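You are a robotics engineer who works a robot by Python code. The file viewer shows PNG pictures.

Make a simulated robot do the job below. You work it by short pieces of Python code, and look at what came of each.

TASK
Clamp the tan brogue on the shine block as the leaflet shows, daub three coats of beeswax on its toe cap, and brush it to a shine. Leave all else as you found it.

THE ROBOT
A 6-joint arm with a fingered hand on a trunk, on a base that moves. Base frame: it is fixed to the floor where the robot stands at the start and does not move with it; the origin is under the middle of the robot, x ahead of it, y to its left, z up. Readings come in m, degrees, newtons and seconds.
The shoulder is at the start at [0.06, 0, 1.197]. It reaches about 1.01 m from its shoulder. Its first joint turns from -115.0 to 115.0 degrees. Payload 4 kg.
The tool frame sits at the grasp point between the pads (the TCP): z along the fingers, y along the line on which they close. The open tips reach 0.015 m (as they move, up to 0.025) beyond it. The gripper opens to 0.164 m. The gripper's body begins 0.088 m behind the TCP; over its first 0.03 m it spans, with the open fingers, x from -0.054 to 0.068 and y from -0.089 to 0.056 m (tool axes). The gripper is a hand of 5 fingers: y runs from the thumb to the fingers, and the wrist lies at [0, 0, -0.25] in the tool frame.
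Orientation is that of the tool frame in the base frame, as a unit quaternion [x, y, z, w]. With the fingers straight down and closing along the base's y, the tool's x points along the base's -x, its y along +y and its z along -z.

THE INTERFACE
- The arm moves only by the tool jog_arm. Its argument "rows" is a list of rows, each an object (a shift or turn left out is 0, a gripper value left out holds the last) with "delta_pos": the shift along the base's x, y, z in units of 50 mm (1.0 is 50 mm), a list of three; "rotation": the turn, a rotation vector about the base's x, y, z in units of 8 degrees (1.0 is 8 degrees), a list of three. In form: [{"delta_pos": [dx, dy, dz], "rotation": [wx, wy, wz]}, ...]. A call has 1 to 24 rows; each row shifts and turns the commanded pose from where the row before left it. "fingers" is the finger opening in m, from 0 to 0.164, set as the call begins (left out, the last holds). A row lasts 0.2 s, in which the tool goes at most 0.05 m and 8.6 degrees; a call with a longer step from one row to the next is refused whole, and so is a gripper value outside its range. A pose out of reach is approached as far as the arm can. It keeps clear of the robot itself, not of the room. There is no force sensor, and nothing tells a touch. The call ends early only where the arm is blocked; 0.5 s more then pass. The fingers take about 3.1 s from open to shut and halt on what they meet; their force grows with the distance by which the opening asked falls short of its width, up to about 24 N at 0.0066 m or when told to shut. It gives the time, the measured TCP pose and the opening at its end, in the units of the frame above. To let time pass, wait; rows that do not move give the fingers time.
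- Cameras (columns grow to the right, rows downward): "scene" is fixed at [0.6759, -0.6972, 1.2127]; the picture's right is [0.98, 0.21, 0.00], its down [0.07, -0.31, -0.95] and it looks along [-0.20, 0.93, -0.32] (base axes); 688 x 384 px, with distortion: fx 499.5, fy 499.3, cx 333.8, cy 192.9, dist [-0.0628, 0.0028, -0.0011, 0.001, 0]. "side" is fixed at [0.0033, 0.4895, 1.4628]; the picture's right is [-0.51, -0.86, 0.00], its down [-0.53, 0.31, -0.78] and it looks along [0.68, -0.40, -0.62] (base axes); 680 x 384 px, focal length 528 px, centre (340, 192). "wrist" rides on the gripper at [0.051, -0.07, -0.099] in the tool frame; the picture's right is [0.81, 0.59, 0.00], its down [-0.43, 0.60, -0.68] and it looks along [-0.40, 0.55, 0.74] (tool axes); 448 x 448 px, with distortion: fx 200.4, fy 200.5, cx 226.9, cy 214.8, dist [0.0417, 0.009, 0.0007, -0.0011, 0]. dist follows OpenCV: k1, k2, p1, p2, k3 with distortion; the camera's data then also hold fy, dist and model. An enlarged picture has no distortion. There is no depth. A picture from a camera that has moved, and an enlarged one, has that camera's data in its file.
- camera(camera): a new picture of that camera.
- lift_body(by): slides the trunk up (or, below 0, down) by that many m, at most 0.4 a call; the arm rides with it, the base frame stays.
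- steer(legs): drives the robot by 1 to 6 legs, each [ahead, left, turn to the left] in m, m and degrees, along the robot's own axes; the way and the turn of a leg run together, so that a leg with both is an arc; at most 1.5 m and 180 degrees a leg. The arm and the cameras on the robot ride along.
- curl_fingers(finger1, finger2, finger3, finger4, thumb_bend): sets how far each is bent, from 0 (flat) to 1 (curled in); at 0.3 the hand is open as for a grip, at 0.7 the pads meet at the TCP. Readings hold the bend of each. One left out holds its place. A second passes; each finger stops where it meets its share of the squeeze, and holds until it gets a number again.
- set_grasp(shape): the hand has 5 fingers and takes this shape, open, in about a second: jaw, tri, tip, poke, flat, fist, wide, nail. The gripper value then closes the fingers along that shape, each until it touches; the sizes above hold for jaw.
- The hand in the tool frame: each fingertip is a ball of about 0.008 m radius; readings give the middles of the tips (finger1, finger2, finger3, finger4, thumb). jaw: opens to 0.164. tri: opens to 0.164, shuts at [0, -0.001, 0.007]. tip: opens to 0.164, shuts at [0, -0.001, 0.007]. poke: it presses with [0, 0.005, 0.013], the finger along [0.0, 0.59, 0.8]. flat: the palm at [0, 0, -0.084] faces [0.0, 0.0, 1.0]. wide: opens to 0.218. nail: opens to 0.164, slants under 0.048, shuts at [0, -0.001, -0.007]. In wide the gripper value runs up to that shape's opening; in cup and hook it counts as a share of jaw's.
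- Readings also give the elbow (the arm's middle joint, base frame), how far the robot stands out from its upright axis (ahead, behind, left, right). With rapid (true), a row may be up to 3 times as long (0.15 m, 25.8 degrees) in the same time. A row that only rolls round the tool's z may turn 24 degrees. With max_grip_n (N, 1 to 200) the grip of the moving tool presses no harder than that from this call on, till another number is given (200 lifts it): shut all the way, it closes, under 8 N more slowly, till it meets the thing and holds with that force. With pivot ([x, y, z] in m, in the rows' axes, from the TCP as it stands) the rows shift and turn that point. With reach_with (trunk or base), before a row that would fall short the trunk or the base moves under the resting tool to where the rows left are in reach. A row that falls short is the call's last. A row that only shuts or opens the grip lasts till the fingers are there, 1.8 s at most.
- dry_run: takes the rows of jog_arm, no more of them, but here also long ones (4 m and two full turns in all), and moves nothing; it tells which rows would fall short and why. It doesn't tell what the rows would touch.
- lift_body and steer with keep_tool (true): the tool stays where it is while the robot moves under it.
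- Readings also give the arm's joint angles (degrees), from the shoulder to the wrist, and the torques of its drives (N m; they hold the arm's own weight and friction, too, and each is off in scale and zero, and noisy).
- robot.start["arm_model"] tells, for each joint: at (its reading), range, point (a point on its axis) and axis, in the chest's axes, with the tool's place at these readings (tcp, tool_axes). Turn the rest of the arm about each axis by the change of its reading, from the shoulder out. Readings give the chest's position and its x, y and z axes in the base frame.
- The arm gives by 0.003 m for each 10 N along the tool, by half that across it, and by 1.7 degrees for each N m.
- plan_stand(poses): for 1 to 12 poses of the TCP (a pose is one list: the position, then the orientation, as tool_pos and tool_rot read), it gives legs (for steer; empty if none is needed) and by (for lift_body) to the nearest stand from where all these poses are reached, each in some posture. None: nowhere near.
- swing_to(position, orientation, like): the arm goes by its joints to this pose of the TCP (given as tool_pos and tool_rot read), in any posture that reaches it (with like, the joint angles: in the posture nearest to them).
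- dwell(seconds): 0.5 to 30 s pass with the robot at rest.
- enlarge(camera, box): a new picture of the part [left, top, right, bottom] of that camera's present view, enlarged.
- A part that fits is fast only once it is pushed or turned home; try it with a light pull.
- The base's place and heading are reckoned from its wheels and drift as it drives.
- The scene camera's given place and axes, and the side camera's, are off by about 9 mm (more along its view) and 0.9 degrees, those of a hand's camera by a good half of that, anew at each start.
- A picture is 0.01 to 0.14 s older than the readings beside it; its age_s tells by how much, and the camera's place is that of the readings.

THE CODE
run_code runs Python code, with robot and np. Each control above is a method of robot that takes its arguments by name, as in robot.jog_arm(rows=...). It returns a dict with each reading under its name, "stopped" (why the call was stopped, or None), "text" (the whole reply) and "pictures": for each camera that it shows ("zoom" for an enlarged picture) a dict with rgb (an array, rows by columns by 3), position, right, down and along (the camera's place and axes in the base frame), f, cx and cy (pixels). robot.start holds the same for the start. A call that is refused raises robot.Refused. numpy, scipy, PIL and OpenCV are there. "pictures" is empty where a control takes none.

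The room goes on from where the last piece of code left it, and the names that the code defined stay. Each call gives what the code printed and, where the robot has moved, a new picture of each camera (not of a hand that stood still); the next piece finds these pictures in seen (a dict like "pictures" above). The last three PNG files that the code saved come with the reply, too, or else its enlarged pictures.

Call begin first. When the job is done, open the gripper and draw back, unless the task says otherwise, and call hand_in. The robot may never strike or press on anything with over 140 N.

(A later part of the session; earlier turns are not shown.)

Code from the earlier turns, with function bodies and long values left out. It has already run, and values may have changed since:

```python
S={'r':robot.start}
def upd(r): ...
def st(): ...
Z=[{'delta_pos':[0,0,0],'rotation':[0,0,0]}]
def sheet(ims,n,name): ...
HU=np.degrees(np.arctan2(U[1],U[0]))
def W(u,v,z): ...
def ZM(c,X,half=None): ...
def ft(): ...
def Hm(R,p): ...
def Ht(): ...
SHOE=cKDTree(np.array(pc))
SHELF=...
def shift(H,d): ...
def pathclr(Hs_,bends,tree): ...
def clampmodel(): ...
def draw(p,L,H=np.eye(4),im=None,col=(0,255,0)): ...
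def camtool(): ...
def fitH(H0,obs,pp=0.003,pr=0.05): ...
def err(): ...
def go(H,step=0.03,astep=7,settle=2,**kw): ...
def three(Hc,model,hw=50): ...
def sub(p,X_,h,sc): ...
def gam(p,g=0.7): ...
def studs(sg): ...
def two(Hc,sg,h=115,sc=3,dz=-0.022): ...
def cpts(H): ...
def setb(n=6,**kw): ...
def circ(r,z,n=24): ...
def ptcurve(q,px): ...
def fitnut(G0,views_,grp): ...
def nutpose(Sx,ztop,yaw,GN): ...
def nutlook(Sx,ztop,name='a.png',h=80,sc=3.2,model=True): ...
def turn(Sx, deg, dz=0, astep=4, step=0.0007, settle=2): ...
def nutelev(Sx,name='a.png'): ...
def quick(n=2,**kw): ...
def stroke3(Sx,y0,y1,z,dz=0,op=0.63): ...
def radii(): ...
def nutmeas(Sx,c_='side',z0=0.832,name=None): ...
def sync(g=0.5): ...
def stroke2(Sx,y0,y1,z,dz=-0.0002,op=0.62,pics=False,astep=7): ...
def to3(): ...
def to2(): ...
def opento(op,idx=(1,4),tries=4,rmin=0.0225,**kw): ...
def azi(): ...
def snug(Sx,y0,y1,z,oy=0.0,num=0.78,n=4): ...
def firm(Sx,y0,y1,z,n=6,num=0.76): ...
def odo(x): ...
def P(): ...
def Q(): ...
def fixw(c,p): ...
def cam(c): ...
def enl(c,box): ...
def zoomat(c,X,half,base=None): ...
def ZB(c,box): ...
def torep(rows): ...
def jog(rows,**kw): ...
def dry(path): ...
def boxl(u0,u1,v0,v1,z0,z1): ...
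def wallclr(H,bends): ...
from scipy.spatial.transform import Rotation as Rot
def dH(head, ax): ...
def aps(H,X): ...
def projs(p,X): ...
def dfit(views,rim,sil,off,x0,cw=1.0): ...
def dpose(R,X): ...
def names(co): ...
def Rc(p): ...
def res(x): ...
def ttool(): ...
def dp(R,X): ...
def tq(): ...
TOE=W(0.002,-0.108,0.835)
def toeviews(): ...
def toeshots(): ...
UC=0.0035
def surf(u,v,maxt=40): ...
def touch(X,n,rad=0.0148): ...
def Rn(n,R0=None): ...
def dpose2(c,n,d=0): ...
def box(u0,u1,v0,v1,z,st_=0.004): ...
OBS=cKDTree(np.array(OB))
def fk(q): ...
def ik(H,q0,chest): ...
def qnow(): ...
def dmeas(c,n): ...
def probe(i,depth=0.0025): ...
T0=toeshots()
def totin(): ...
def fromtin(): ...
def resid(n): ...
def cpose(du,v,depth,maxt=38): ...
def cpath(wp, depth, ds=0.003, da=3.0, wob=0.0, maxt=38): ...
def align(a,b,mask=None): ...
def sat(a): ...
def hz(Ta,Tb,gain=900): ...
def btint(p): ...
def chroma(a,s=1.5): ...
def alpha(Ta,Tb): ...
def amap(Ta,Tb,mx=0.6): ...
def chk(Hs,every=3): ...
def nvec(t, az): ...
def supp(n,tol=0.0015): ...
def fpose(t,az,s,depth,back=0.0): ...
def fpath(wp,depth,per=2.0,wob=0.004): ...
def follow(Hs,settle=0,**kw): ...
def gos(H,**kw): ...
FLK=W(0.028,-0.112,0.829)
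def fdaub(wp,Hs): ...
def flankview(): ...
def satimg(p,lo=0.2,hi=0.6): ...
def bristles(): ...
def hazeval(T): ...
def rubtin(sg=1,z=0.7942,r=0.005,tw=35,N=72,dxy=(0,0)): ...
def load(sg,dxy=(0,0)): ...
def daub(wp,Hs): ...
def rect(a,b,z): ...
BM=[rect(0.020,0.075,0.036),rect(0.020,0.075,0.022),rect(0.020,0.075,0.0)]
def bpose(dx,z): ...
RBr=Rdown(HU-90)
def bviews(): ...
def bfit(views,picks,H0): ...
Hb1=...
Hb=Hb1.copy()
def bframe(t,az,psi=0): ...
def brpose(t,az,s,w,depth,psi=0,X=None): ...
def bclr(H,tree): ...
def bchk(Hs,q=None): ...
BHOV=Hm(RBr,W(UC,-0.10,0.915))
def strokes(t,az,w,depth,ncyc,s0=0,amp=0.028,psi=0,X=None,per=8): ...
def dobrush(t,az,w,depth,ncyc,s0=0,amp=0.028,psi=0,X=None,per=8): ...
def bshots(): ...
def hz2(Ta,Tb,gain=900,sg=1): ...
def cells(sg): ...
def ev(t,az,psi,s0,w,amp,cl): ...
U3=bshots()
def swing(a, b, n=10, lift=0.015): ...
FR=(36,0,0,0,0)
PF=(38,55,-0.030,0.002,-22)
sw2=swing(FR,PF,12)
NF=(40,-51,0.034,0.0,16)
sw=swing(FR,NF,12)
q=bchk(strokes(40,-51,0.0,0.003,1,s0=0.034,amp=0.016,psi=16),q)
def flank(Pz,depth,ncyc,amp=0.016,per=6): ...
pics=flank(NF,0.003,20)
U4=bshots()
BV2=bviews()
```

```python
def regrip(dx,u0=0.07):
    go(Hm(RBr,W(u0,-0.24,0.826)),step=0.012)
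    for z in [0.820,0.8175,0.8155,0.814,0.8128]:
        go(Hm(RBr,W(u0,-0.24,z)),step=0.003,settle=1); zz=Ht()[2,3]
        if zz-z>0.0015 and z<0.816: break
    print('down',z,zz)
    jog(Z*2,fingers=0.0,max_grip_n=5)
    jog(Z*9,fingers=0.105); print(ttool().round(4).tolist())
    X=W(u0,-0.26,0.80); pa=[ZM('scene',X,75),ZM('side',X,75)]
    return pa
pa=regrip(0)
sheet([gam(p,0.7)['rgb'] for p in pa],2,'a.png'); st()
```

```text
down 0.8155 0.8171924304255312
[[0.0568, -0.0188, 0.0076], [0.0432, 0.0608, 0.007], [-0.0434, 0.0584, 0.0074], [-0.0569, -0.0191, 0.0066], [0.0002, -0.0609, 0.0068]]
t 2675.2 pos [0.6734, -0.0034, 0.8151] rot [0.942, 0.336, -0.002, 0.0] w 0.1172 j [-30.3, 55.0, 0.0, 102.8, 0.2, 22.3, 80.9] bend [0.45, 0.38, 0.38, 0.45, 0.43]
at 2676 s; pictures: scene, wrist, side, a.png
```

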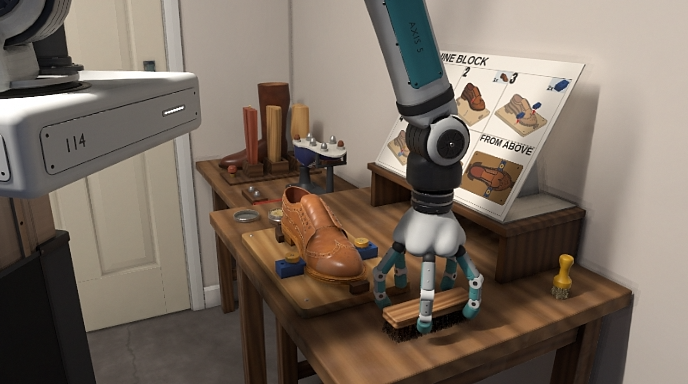

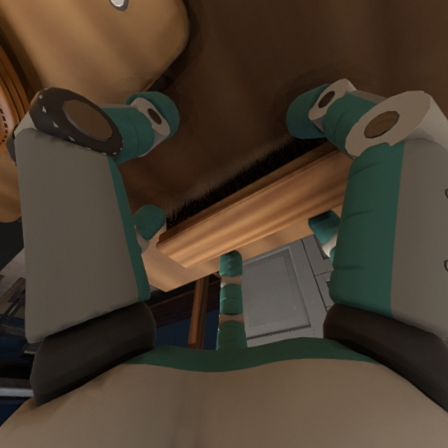

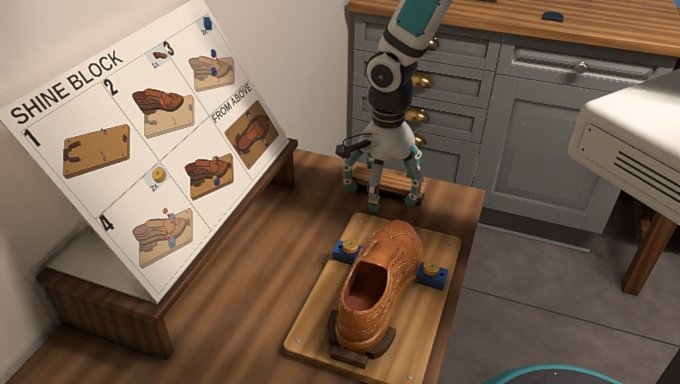

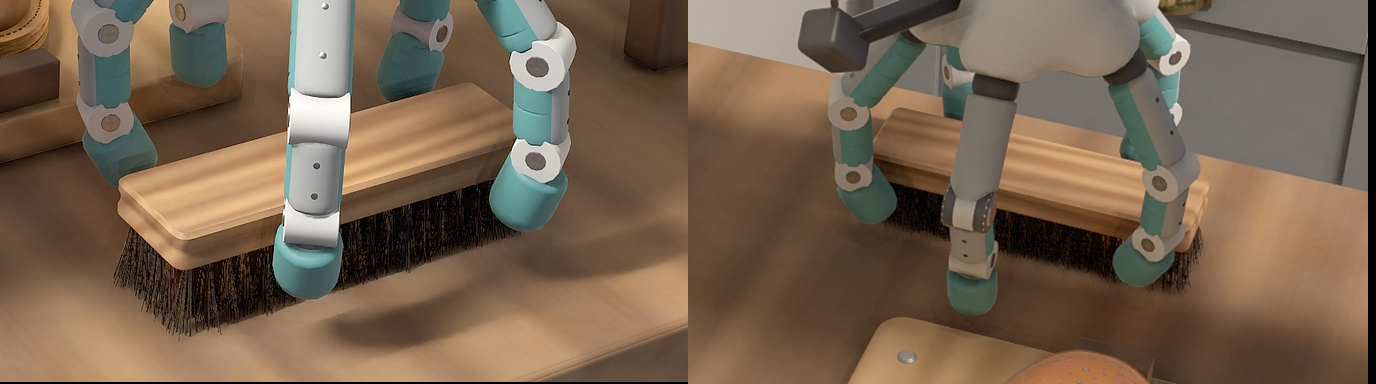

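```python
def close_at(u):
    gos(Hm(RBr,W(u,-0.241,0.8155)),step=0.008)
    jog(Z*8,fingers=0.0,max_grip_n=7); jog(Z*6); print(ttool().round(4).tolist())
    jog(Z*3,fingers=0.0,max_grip_n=13)
    go(shift(S['cmd'],[0,0,0.006]),step=0.003)
    jog(Z*4,fingers=0.0,max_grip_n=24); print(ttool().round(4).tolist())
    for z in [0.817,0.815,0.8135,0.812]:
        go(Hm(RBr,W(u,-0.241,z)),step=0.003,settle=1); zz=Ht()[2,3]; print(z,round(zz,4),round(tq()[1],1),end=' | ')
        if zz-z>0.002: break
    gos(Hm(RBr,W(u,-0.241,0.86)),step=0.008); sync(0.4); st(); print(ttool().round(4).tolist())
close_at(0.037)
Hb=Hb1.copy(); Hb[0,3]=0.028
BV=bviews()
sheet([gam(p,0.7)['rgb'] for p,H in BV]+[draw(gam(p,0.7),BM[:2],H@Hb) for p,H in BV],2,'a.png')
```

```text
[[0.0118, -0.0086, 0.0081], [0.0283, 0.0443, 0.0068], [-0.0276, 0.0418, 0.0055], [-0.0335, -0.0121, 0.0041], [-0.0001, -0.0088, 0.0052]]
[[0.0097, -0.0075, 0.0082], [0.0276, 0.0421, 0.0054], [-0.0247, 0.0408, 0.0064], [-0.0206, -0.0087, 0.0004], [-0.0001, -0.0077, 0.004]]
0.817 0.8161 -21.7 | 0.815 0.8151 -22.7 | 0.8135 0.8145 -21.4 | 0.812 0.8134 -21.5 | t 2693.8 pos [0.6473, -0.0242, 0.8591] rot [0.942, 0.335, -0.003, 0.001] w 0.0332 j [-29.6, 46.3, 0.0, 111.9, 0.3, 21.9, 80.2] bend [0.67, 0.5, 0.51, 0.62, 0.67]
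[[0.0097, -0.0075, 0.0082], [0.0276, 0.0421, 0.0054], [-0.0253, 0.0413, 0.0061], [-0.0249, -0.0089, 0.0036], [-0.0001, -0.0077, 0.004]]
at 2694 s; pictures: scene, wrist, side, a.png
```

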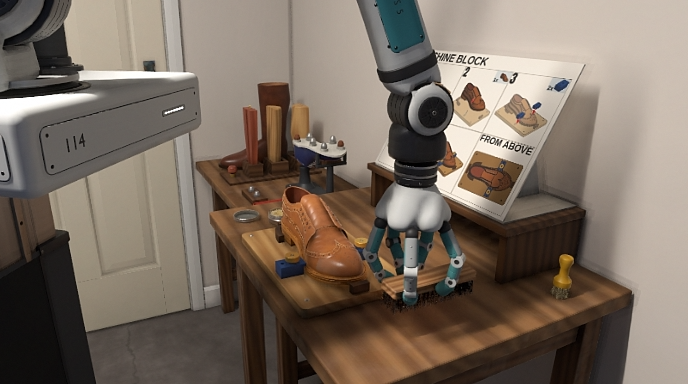

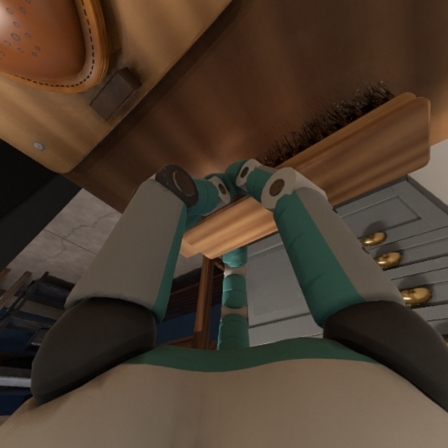

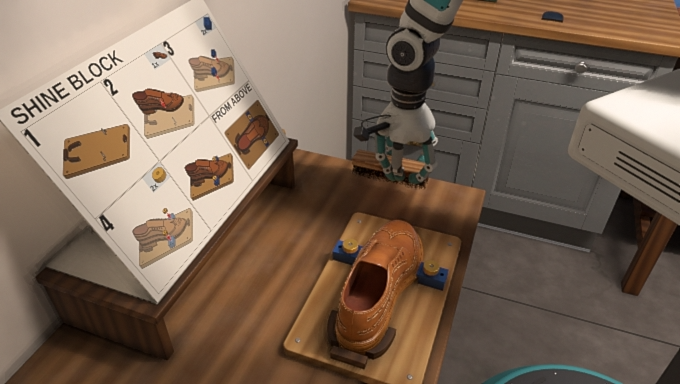

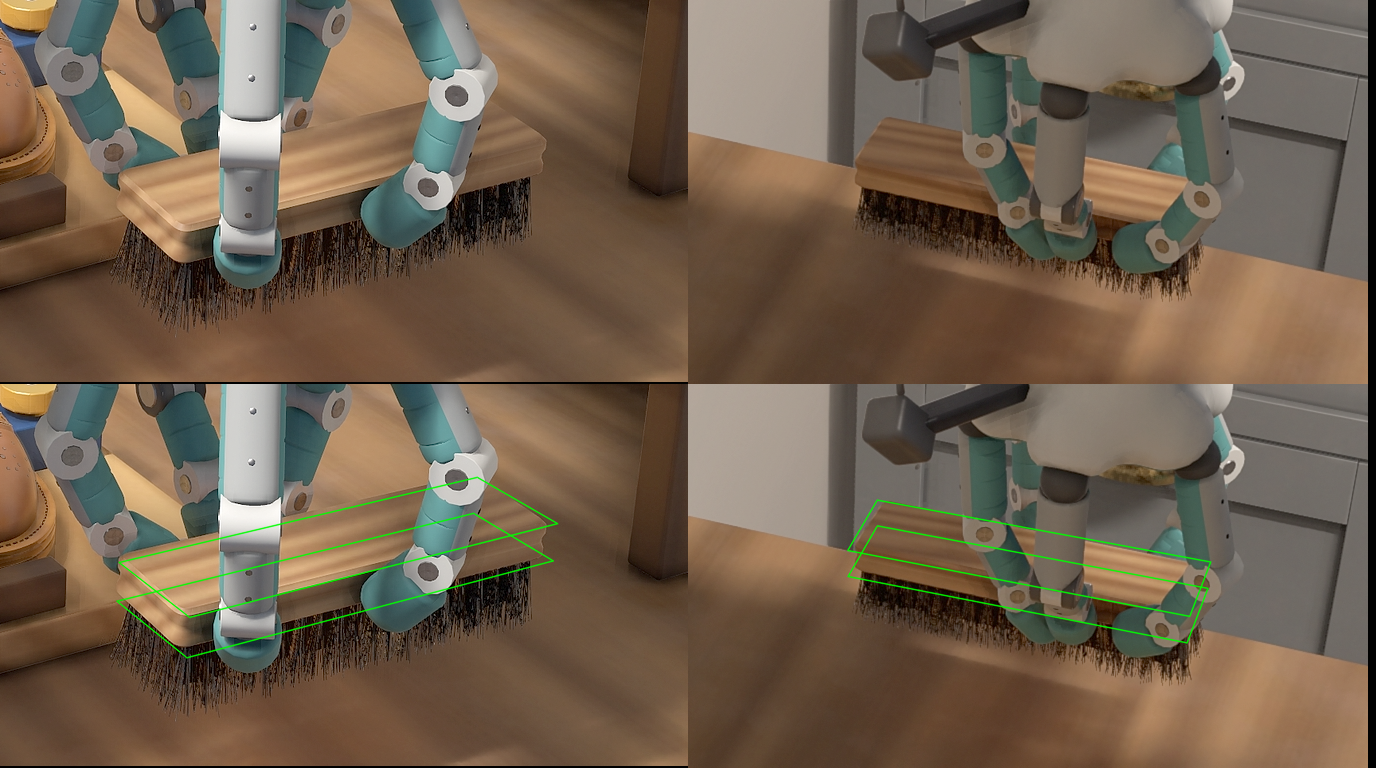

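```python
Hb=bfit(BV,[{'mp':(120,174),'mm':(182,231),'pp':(470,99),'pm':(545,139)},{'pm':(199,117),'pp':(169,158)}],Hb); print(Hb.round(4)); Hbi=np.linalg.inv(Hb)
bd2=[0.67,0.5,0.5,0.62,0.67]
for Pz,amp in [((44,-62,0.040,-0.002,8),0.016),((44,-62,0.042,-0.002,15),0.016),((45,-64,0.044,-0.002,20),0.016),((44,-60,0.042,-0.002,15),0.018)]:
    print(Pz,np.round(np.array(ev(Pz[0],Pz[1],Pz[4],Pz[2],Pz[3],amp,cells(-1)[:2]))*1000,1))
    q=bchk(swing(FR,Pz,12),np.array([-20,52,110,58,46,20.]))
    q=bchk(strokes(Pz[0],Pz[1],Pz[3],0.003,1,s0=Pz[2],amp=amp,psi=Pz[4]),q)
```

```text
[-2.3  1.2  1.3 -1.2  1.8 -4.5  1.9  2.1  0.5 -0.7  1.8  4.5] [-0.2 -3.   1.6] [-0.1  1.2 -0.6]
[[ 0.0017  0.9998  0.0203  0.025 ]
 [ 1.     -0.0017  0.0027  0.0197]
 [ 0.0027  0.0203 -0.9998  0.0333]
 [ 0.      0.      0.      1.    ]]
(44, -62, 0.04, -0.002, 8) [7.9 6.7 7.  0.4]
q [-30.  46. 120.  59.  39. -18.] [-20.  47. 145. 150.  55.  18.] brush-obs 20 hand 29 shelf 212 0.337
q [-35.  49. 141. 149.  53. -18.] [-29.  51. 144. 155.  57. -17.] brush-obs 6 hand 11 shelf 229 0.442
(44, -62, 0.042, -0.002, 15) [10.4  6.7  6.8  0.4]
q [-30.  46. 120.  59.  39. -25.] [-20.  47. 145. 150.  55.  18.] brush-obs 21 hand 29 shelf 212 0.337
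q [-35.  49. 141. 149.  53. -25.] [-30.  51. 144. 155.  57. -24.] brush-obs 8 hand 11 shelf 226 0.442
(45, -64, 0.044, -0.002, 20) [9.  6.3 6.3 0.4]
q [-32.  46. 120.  59.  39. -30.] [-19.  48. 146. 153.  58.  18.] brush-obs 21 hand 29 shelf 212 0.337
q [-36.  49. 142. 152.  55. -29.] [-31.  52. 144. 158.  60. -29.] brush-obs 7 hand 10 shelf 227 0.447
(44, -60, 0.042, -0.002, 15) [9.3 7.2 7.7 0.5]
q [-29.  46. 120.  59.  39. -25.] [-20.  47. 145. 147.  54.  18.] brush-obs 21 hand 29 shelf 212 0.337
q [-33.  49. 140. 145.  52. -25.] [-28.  51. 143. 152.  56. -24.] brush-obs 9 hand 11 shelf 222 0.437
at 2694 s; pictures: none, as the robot has not moved
```

```python
Hb[2,3]=0.0342; Hbi=np.linalg.inv(Hb)
upd(robot.lift_body(by=0.05)); S['cmd'][2,3]+=0.05; sync(0.6); ch=np.array([0.189,-0.258,1.1967+0.11])
BHOV=Hm(RBr,W(UC-0.02,-0.10,0.915))
gos(Hm(RBr,W(0.037,-0.241,0.915))); gos(BHOV); sync(0.4)
NF=(44,-61,0.042,-0.002,15)
pics=flank(NF,0.003,32,amp=0.017)
U5=bshots(); print([h[1] for h in hazeval(U5)])
sheet([U5[0]['rgb'],pics[1]['rgb'],hz2(U4,U5,1500,-1)[0],hz2(T0,U5,900,1)[0]],2,'a.png')
```

```text
(44, -61) [1.5, 1.3, 2.3, 2.4, 2.4, 2.5, 2.5, 1.5] [0.0079 0.0054 0.0049 0.0031 0.004 ] 0.0333
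[np.float64(0.346), np.float64(0.279), np.float64(0.345), np.float64(0.305)]
at 2760 s; pictures: scene, wrist, side, a.png
```

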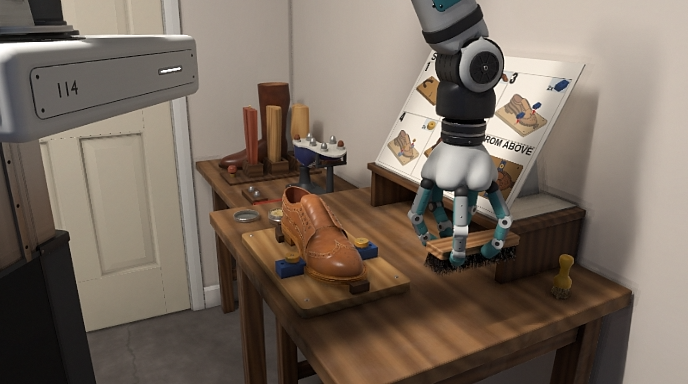

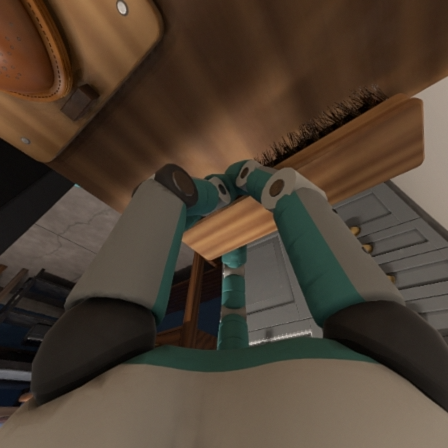

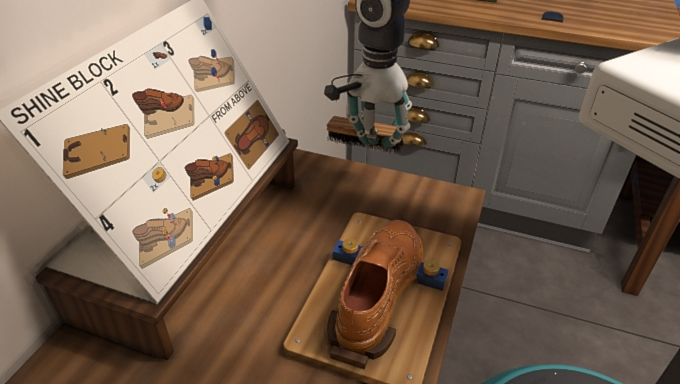

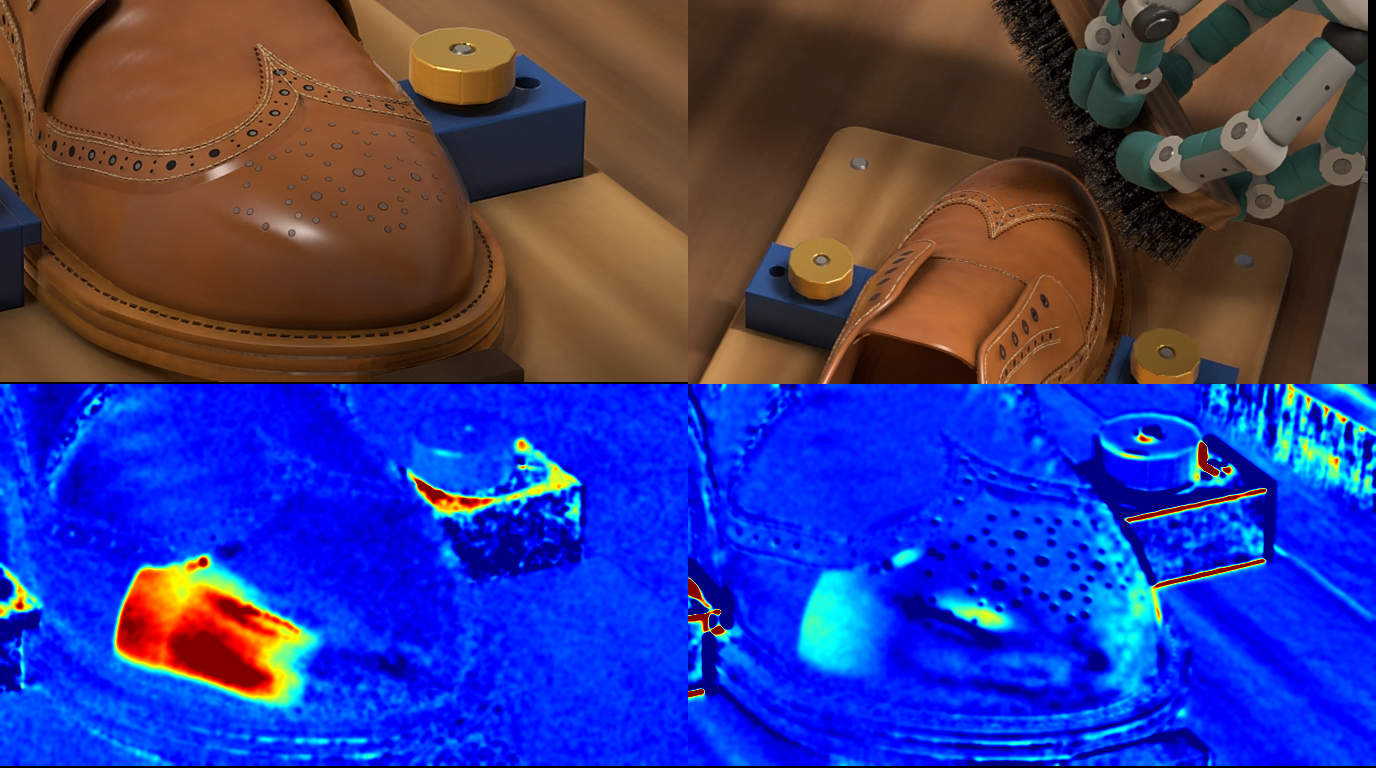

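```python
gos(BHOV); sync(0.4)
pics=flank(NF,0.004,32,amp=0.017)
U6=bshots(); print([h[1] for h in hazeval(U6)])
sheet([U6[0]['rgb'],pics[1]['rgb'],hz2(U5,U6,2500,-1)[0],hz2(T0,U6,900,1)[0]],2,'a.png')
```

```text
(44, -61) [3.4, 3.3, 3.4, 2.5, 1.9, 2.4, 2.8, 2.2] [0.0079 0.0051 0.0049 0.0026 0.0024] 0.033
[np.float64(0.348), np.float64(0.269), np.float64(0.286), np.float64(0.308)]
at 2824 s; pictures: scene, wrist, side, a.png
```

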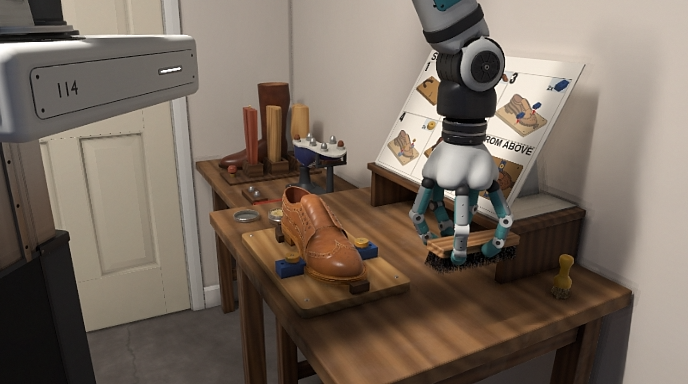

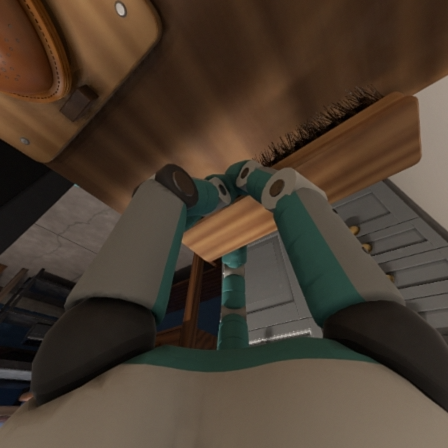

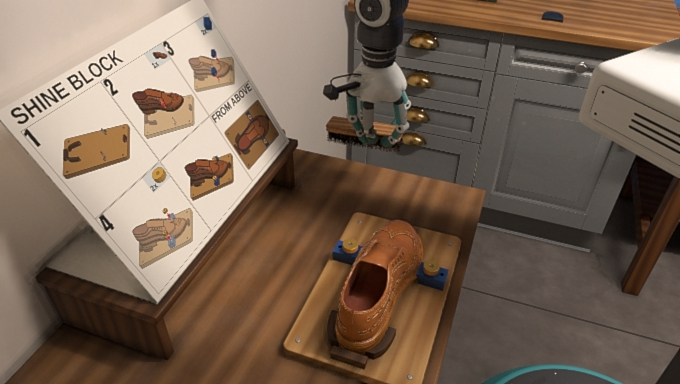

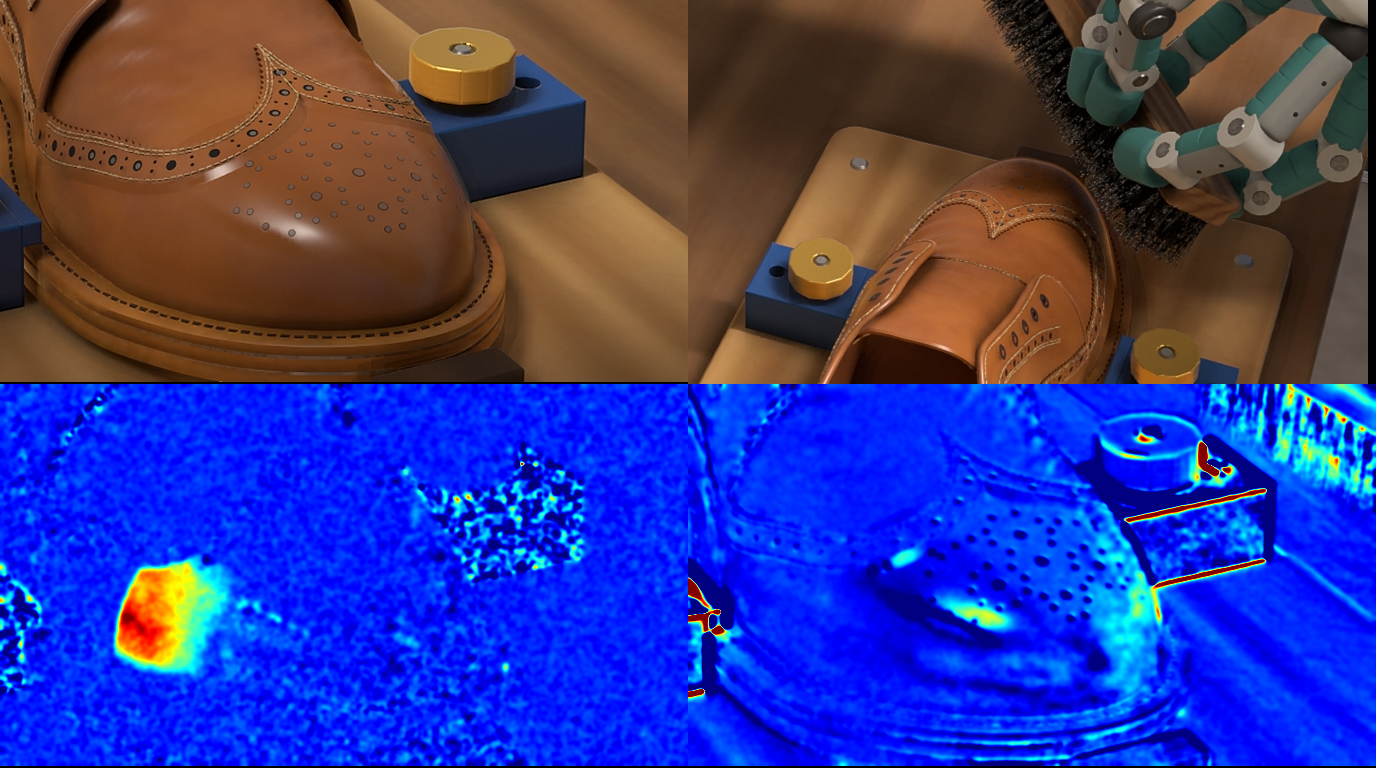

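```python
upd(robot.lift_body(by=-0.05)); S['cmd'][2,3]-=0.05; sync(0.6); ch=np.array([0.189,-0.258,1.1967+0.06])
gos(Hm(RBr,W(0.05,-0.24,0.86))); sync(0.4)
pa=regrip(0,0.05)
Hguess=Hm(Rot.from_euler('z',HU-90,degrees=True),W(0.074,-0.26,0.779))
sheet([gam(p,0.7)['rgb'] for p in pa]+[draw(gam(p,0.7),BM[:1],Hguess) for p in pa],2,'a.png'); st()
```

```text
down 0.8128 0.8120924304255313
[[0.0571, -0.0182, 0.0059], [0.042, 0.0563, 0.0061], [-0.0406, 0.0567, 0.0058], [-0.0584, -0.0187, 0.0056], [0.0004, -0.06, 0.0055]]
t 2837.9 pos [0.6595, -0.0166, 0.8122] rot [0.943, 0.333, -0.001, 0.0] w 0.1142 j [-29.8, 54.2, 0.0, 106.4, 0.2, 19.4, 80.8] bend [0.44, 0.39, 0.4, 0.44, 0.44]
at 2838 s; pictures: scene, wrist, side, a.png
```

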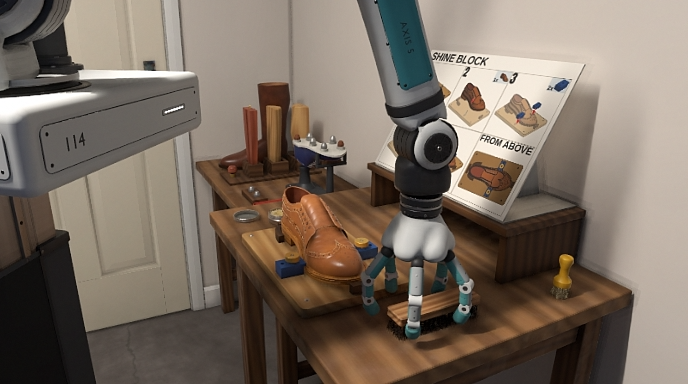

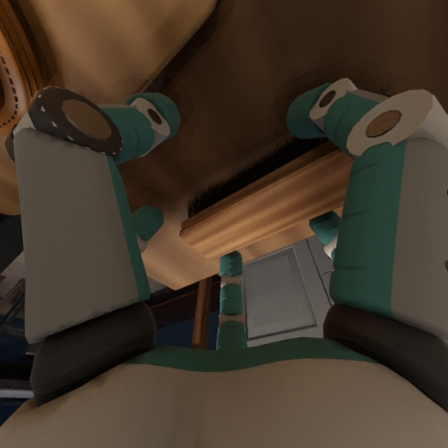

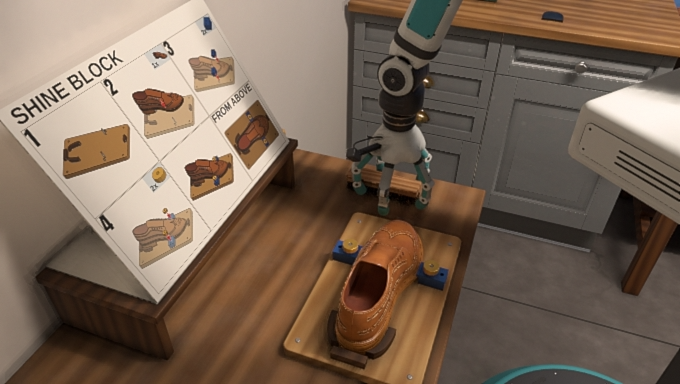

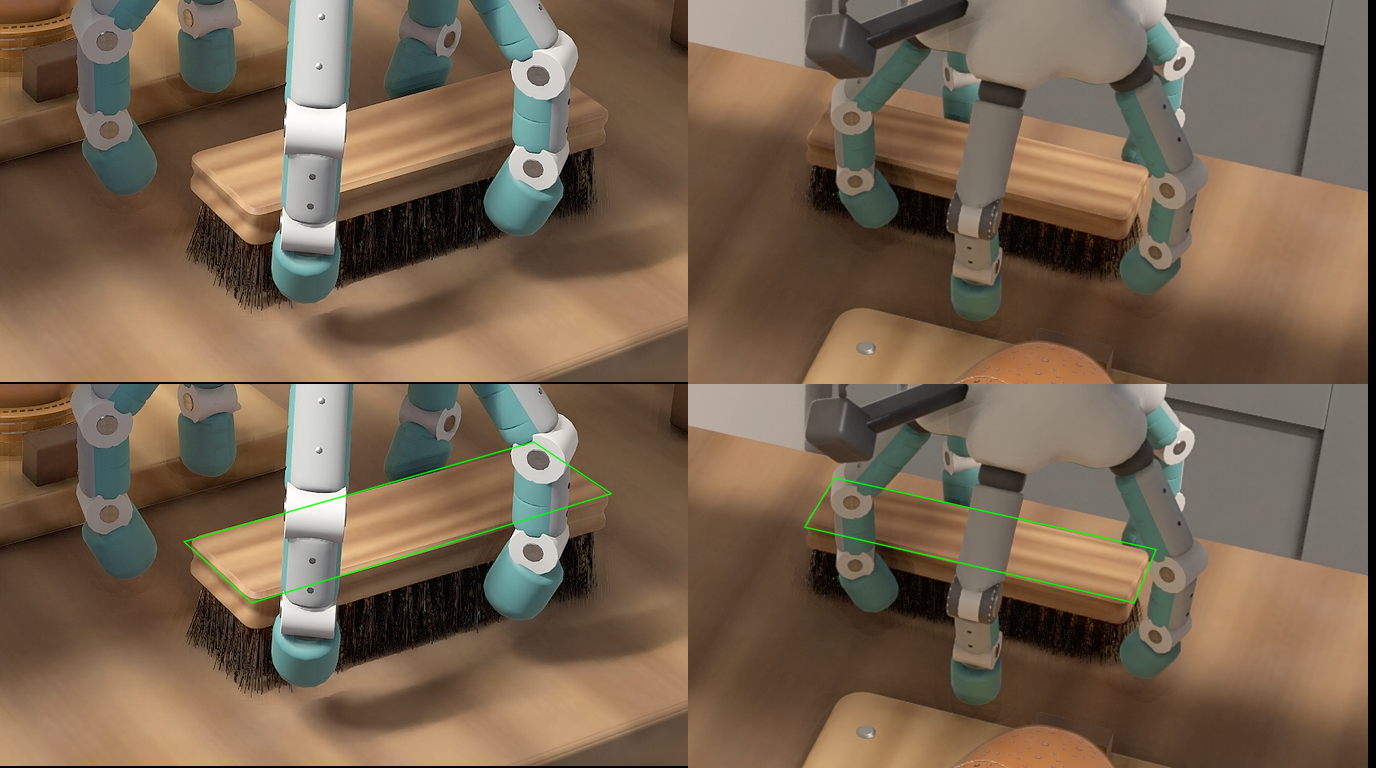

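```python
close_at(0.1005)
Hb=Hb.copy(); Hb[0,3]=-0.026
BV=bviews()
sheet([gam(p,0.7)['rgb'] for p,H in BV]+[draw(gam(p,0.7),BM[:2],H@Hb) for p,H in BV],2,'a.png')
```

```text
[[0.0113, -0.0044, 0.0081], [0.0312, 0.048, 0.007], [-0.0312, 0.0478, 0.0077], [-0.0107, -0.0039, 0.0095], [-0.0009, -0.004, 0.0042]]
[[0.0093, -0.0031, 0.007], [0.0233, 0.0433, 0.005], [-0.0234, 0.0426, 0.005], [-0.0102, -0.0033, 0.0076], [-0.0003, -0.0025, 0.0047]]
0.817 0.8168 -24.8 | 0.815 0.8148 -23.9 | 0.8135 0.8134 -23.9 | 0.812 0.8116 -23.0 | t 2854.8 pos [0.7003, 0.0148, 0.8596] rot [0.943, 0.334, 0.001, 0.0] w 0.0181 j [-30.5, 51.5, 0.0, 99.5, 0.2, 28.9, 81.5] bend [0.68, 0.5, 0.5, 0.68, 0.74]
[[0.0104, -0.0035, 0.0077], [0.0254, 0.0424, 0.0063], [-0.0257, 0.0429, 0.0059], [-0.0092, -0.0042, 0.0076], [-0.0003, -0.0025, 0.0047]]
at 2855 s; pictures: scene, wrist, side, a.png
```

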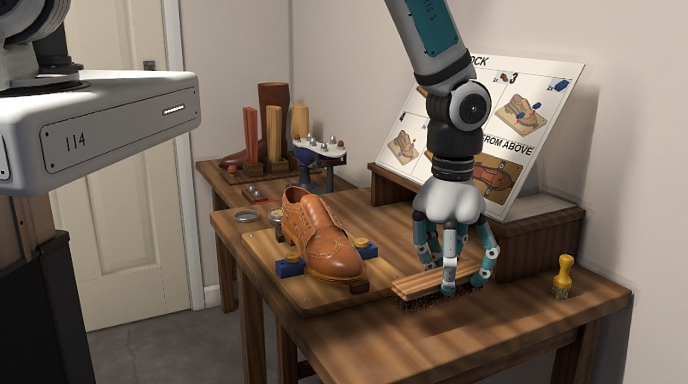

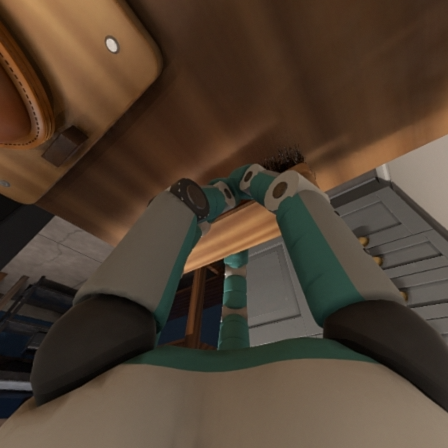

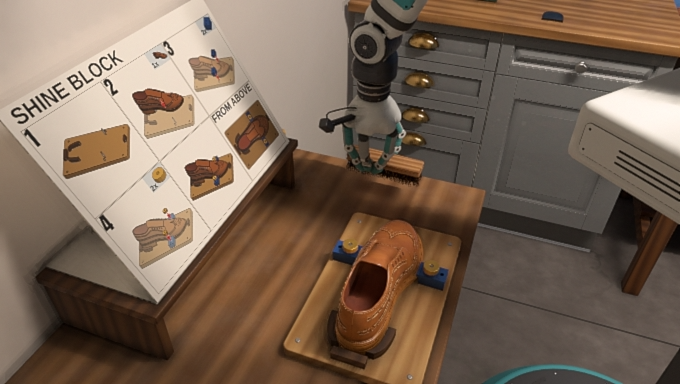

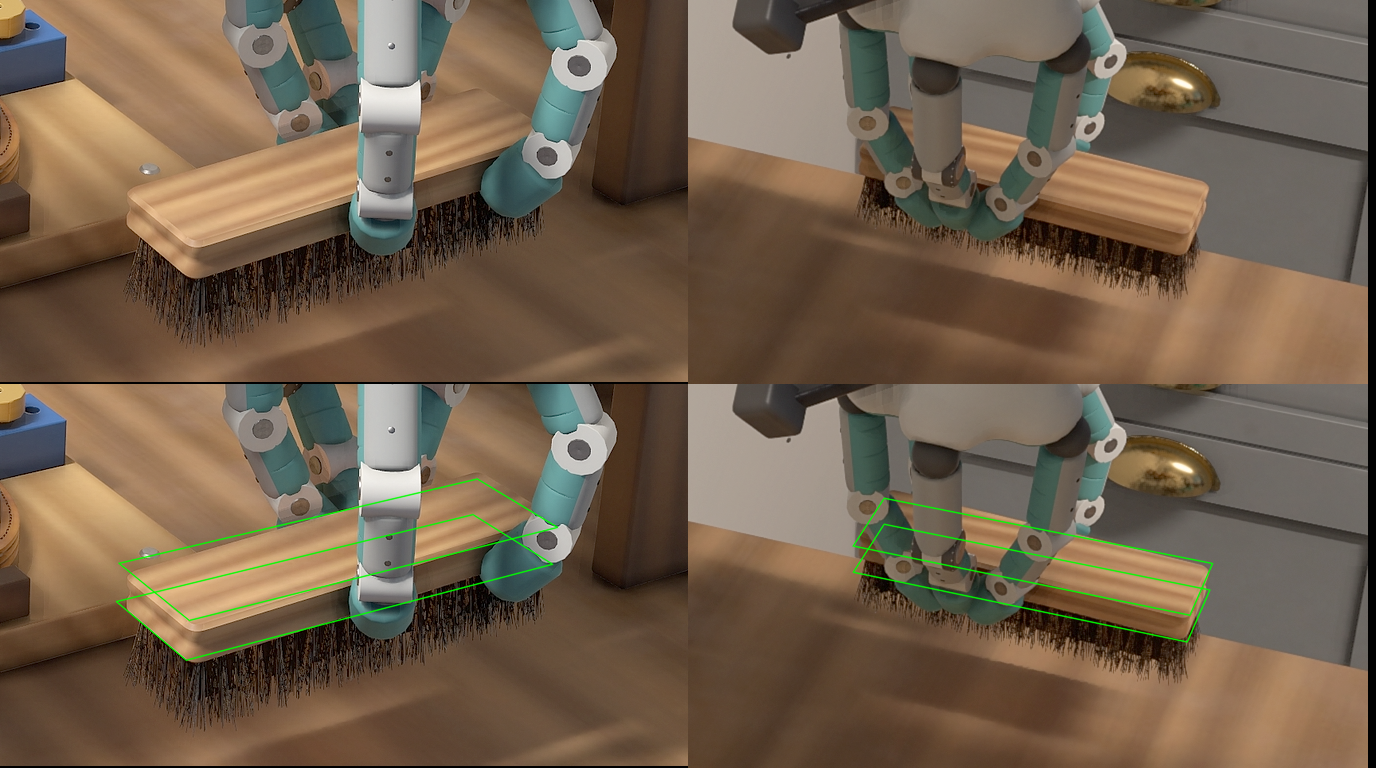

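```python
Hb=bfit(BV,[{'mp':(129,191),'mm':(197,247),'pp':(478,89)},{'pm':(205,107),'mm':(520,183),'mp':(500,233)}],Hb); print(Hb.round(4)); Hbi=np.linalg.inv(Hb)
bd2=[0.68,0.5,0.5,0.68,0.72]
for Pz,amp in [((42,60,-0.042,-0.002,-15),0.017),((41,62,-0.042,-0.001,-20),0.017),((40,62,-0.042,0.0,-30),0.017),((42,58,-0.041,-0.001,-15),0.017)]:
    print(Pz,np.round(np.array(ev(Pz[0],Pz[1],Pz[4],Pz[2],Pz[3],amp,cells(1)[:2]))*1000,1))
    q=bchk(swing(FR,Pz,12),np.array([-20,52,110,58,46,20.]))
    q=bchk(strokes(Pz[0],Pz[1],Pz[3],0.003,1,s0=Pz[2],amp=amp,psi=Pz[4]),q)
```

```text
[-1.3  0.9 -1.7  0.5  0.9  0.3 -3.6 -0.6  1.  -0.2 -0.2 -1.7] [2.2 1.3 0.9] [2.8 0.4 0.2]
[[ 0.0056  0.9996 -0.0284 -0.0247]
 [ 0.9999 -0.0053  0.0101  0.0219]
 [ 0.0099 -0.0285 -0.9995  0.0334]
 [ 0.      0.      0.      1.    ]]
(42, 60, -0.042, -0.002, -15) [7.7 6.5 7.5 0.4]
q [-36.  50.  79.  16.  46.  31.] [-24.  64. 109.  51.  76.  33.] brush-obs 21 hand 29 shelf 98 0.153
q [-37.  63.  78.  16.  73.  30.] [-35.  66.  84.  17.  75.  32.] brush-obs 7 hand 10 shelf 90 0.145
(41, 62, -0.042, -0.001, -20) [6.1 6.1 7.3 0.4]
q [-37.  50.  79.  15.  46.  31.] [-24.  64. 109.  51.  76.  36.] brush-obs 21 hand 30 shelf 98 0.153
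q [-38.  63.  78.  15.  73.  35.] [-36.  66.  84.  16.  75.  37.] brush-obs 6 hand 10 shelf 89 0.144
(40, 62, -0.042, 0.0, -30) [4.4 6.3 8.7 0.4]
q [-37.  50.  80.  15.  46.  31.] [-24.  64. 109.  51.  75.  47.] brush-obs 21 hand 30 shelf 100 0.155
q [-39.  62.  78.  15.  72.  45.] [-37.  66.  85.  16.  74.  47.] brush-obs 5 hand 10 shelf 89 0.144
(42, 58, -0.041, -0.001, -15) [10.1  7.1  9.6  0.5]
q [-35.  50.  80.  17.  46.  31.] [-24.  64. 109.  51.  76.  34.] brush-obs 21 hand 30 shelf 101 0.156
q [-37.  63.  79.  17.  72.  31.] [-34.  66.  84.  18.  75.  33.] brush-obs 9 hand 11 shelf 92 0.147
at 2855 s; pictures: none, as the robot has not moved
```

```python
BHOV=Hm(RBr,W(UC+0.02,-0.10,0.915))
HF1=dp(Rn(nvec(20,40)),W(0.03,-0.19,0.89)); HF2=dp(Rn(nvec(38,55)),W(0.05,-0.19,0.868))
print(bclr(HF1,OBS),bclr(HF2,OBS),bclr(HF1,SHOE),bclr(HF2,SHOE),bclr(HF2,SHELF))
def fview():
    gos(HF1,astep=6); gos(HF2,astep=5); p=ZM('wrist',FLK,70); gos(HF1); return p
gos(Hm(RBr,W(0.09,-0.241,0.915)))
G0=fview()
gos(BHOV); sync(0.4)
PF=(42,59,-0.043,-0.002,-15)
pics=flank(PF,0.003,36,amp=0.016)
gos(BHOV); G1=fview()
sheet([gam(G0,0.8)['rgb'],gam(G1,0.8)['rgb'],satimg(G0,0.1,0.6),satimg(G1,0.1,0.6)],2,'a.png')
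sheet([gam(p,0.7)['rgb'] for p in pics],2,'b.png')
```

```text
85 48 82 76 120
OFF [ 3.  -2.2  3.1] [-0.4 -0.1 -0.2]
(42, 59) [2.7, 2.8, 2.6, 2.7, 2.6, 2.5, 0.9, 0.9, 0.8] [0.007  0.0061 0.0054 0.0075 0.0047] 0.018
at 2928 s; pictures: scene, wrist, side, a.png, b.png
```

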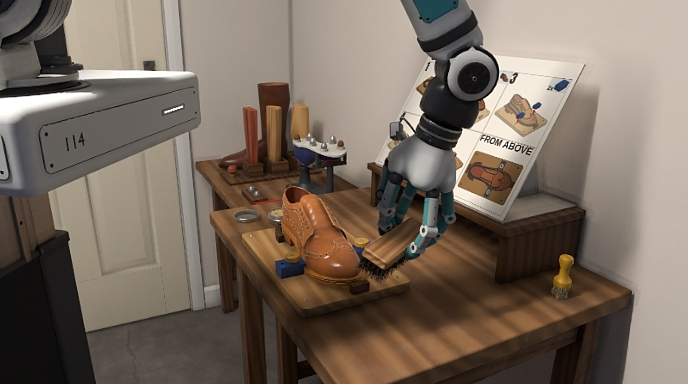

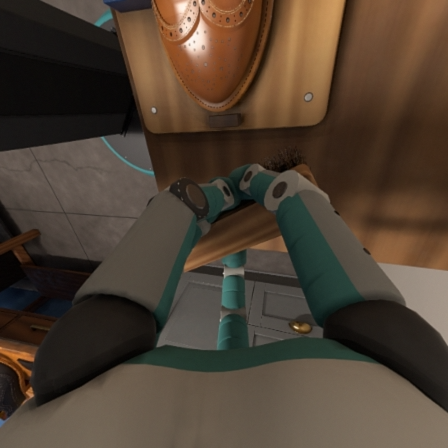

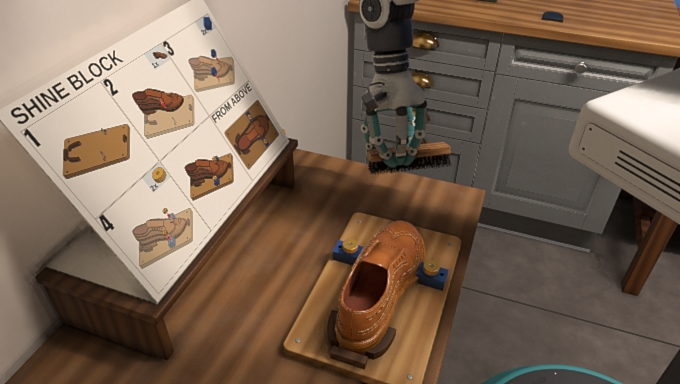

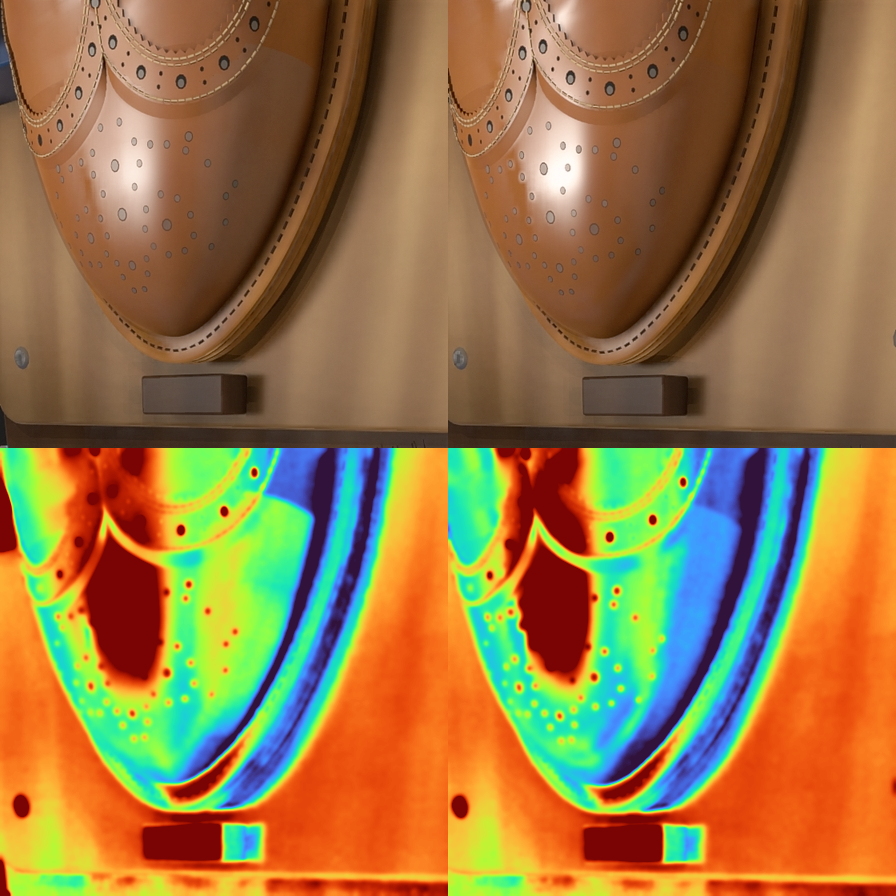

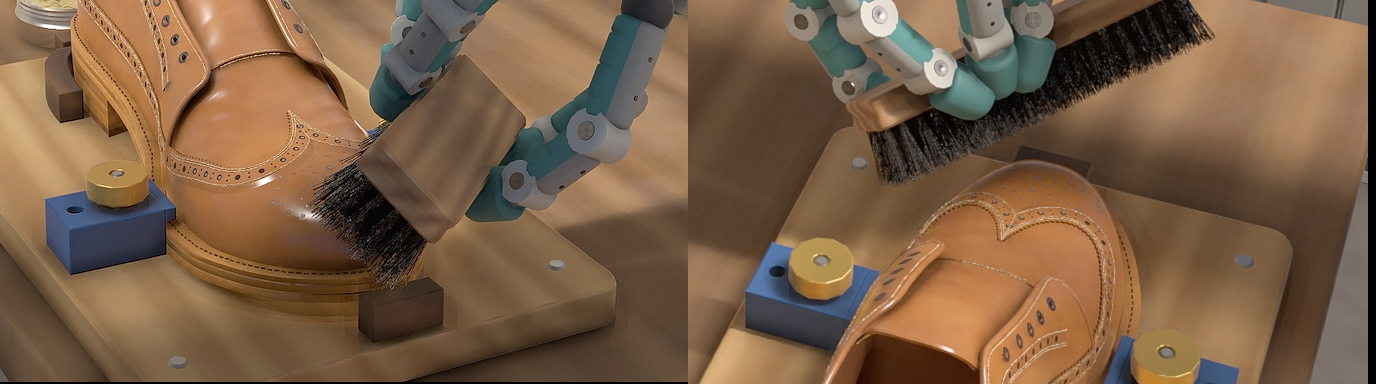

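```python
def reseat(u):
    gos(Hm(RBr,W(u,-0.241,0.90))); gos(Hm(RBr,W(u,-0.241,0.86))); sync(0.4)
    v0=bviews()
    go(Hm(RBr,W(u,-0.241,0.828)),step=0.008)
    for z in [0.822,0.818,0.815,0.813,0.8115,0.810]:
        go(Hm(RBr,W(u,-0.241,z)),step=0.002,settle=1); zz=Ht()[2,3]; print(z,round(zz,4),round(tq()[1],1),end=' | ')
        if zz-z>0.002 and z<0.814: break
    gos(Hm(RBr,W(u,-0.241,0.86)),step=0.008); sync(0.4); print(ttool().round(4).tolist())
    return v0,bviews()
v0,BV=reseat(0.1005)
sheet([draw(gam(p,0.7),BM[:2],H@Hb) for p,H in v0+BV],2,'a.png')
```

```text
0.822 0.8217 -24.9 | 0.818 0.8173 -24.3 | 0.815 0.8152 -23.8 | 0.813 0.8143 -22.6 | 0.8115 0.8115 -22.2 | 0.81 0.8113 -22.1 | [[0.0093, -0.0045, 0.007], [0.0274, 0.0431, 0.0061], [-0.0281, 0.0433, 0.0056], [-0.009, -0.004, 0.0075], [-0.0003, -0.0025, 0.0047]]
at 2939 s; pictures: scene, wrist, side, a.png
```

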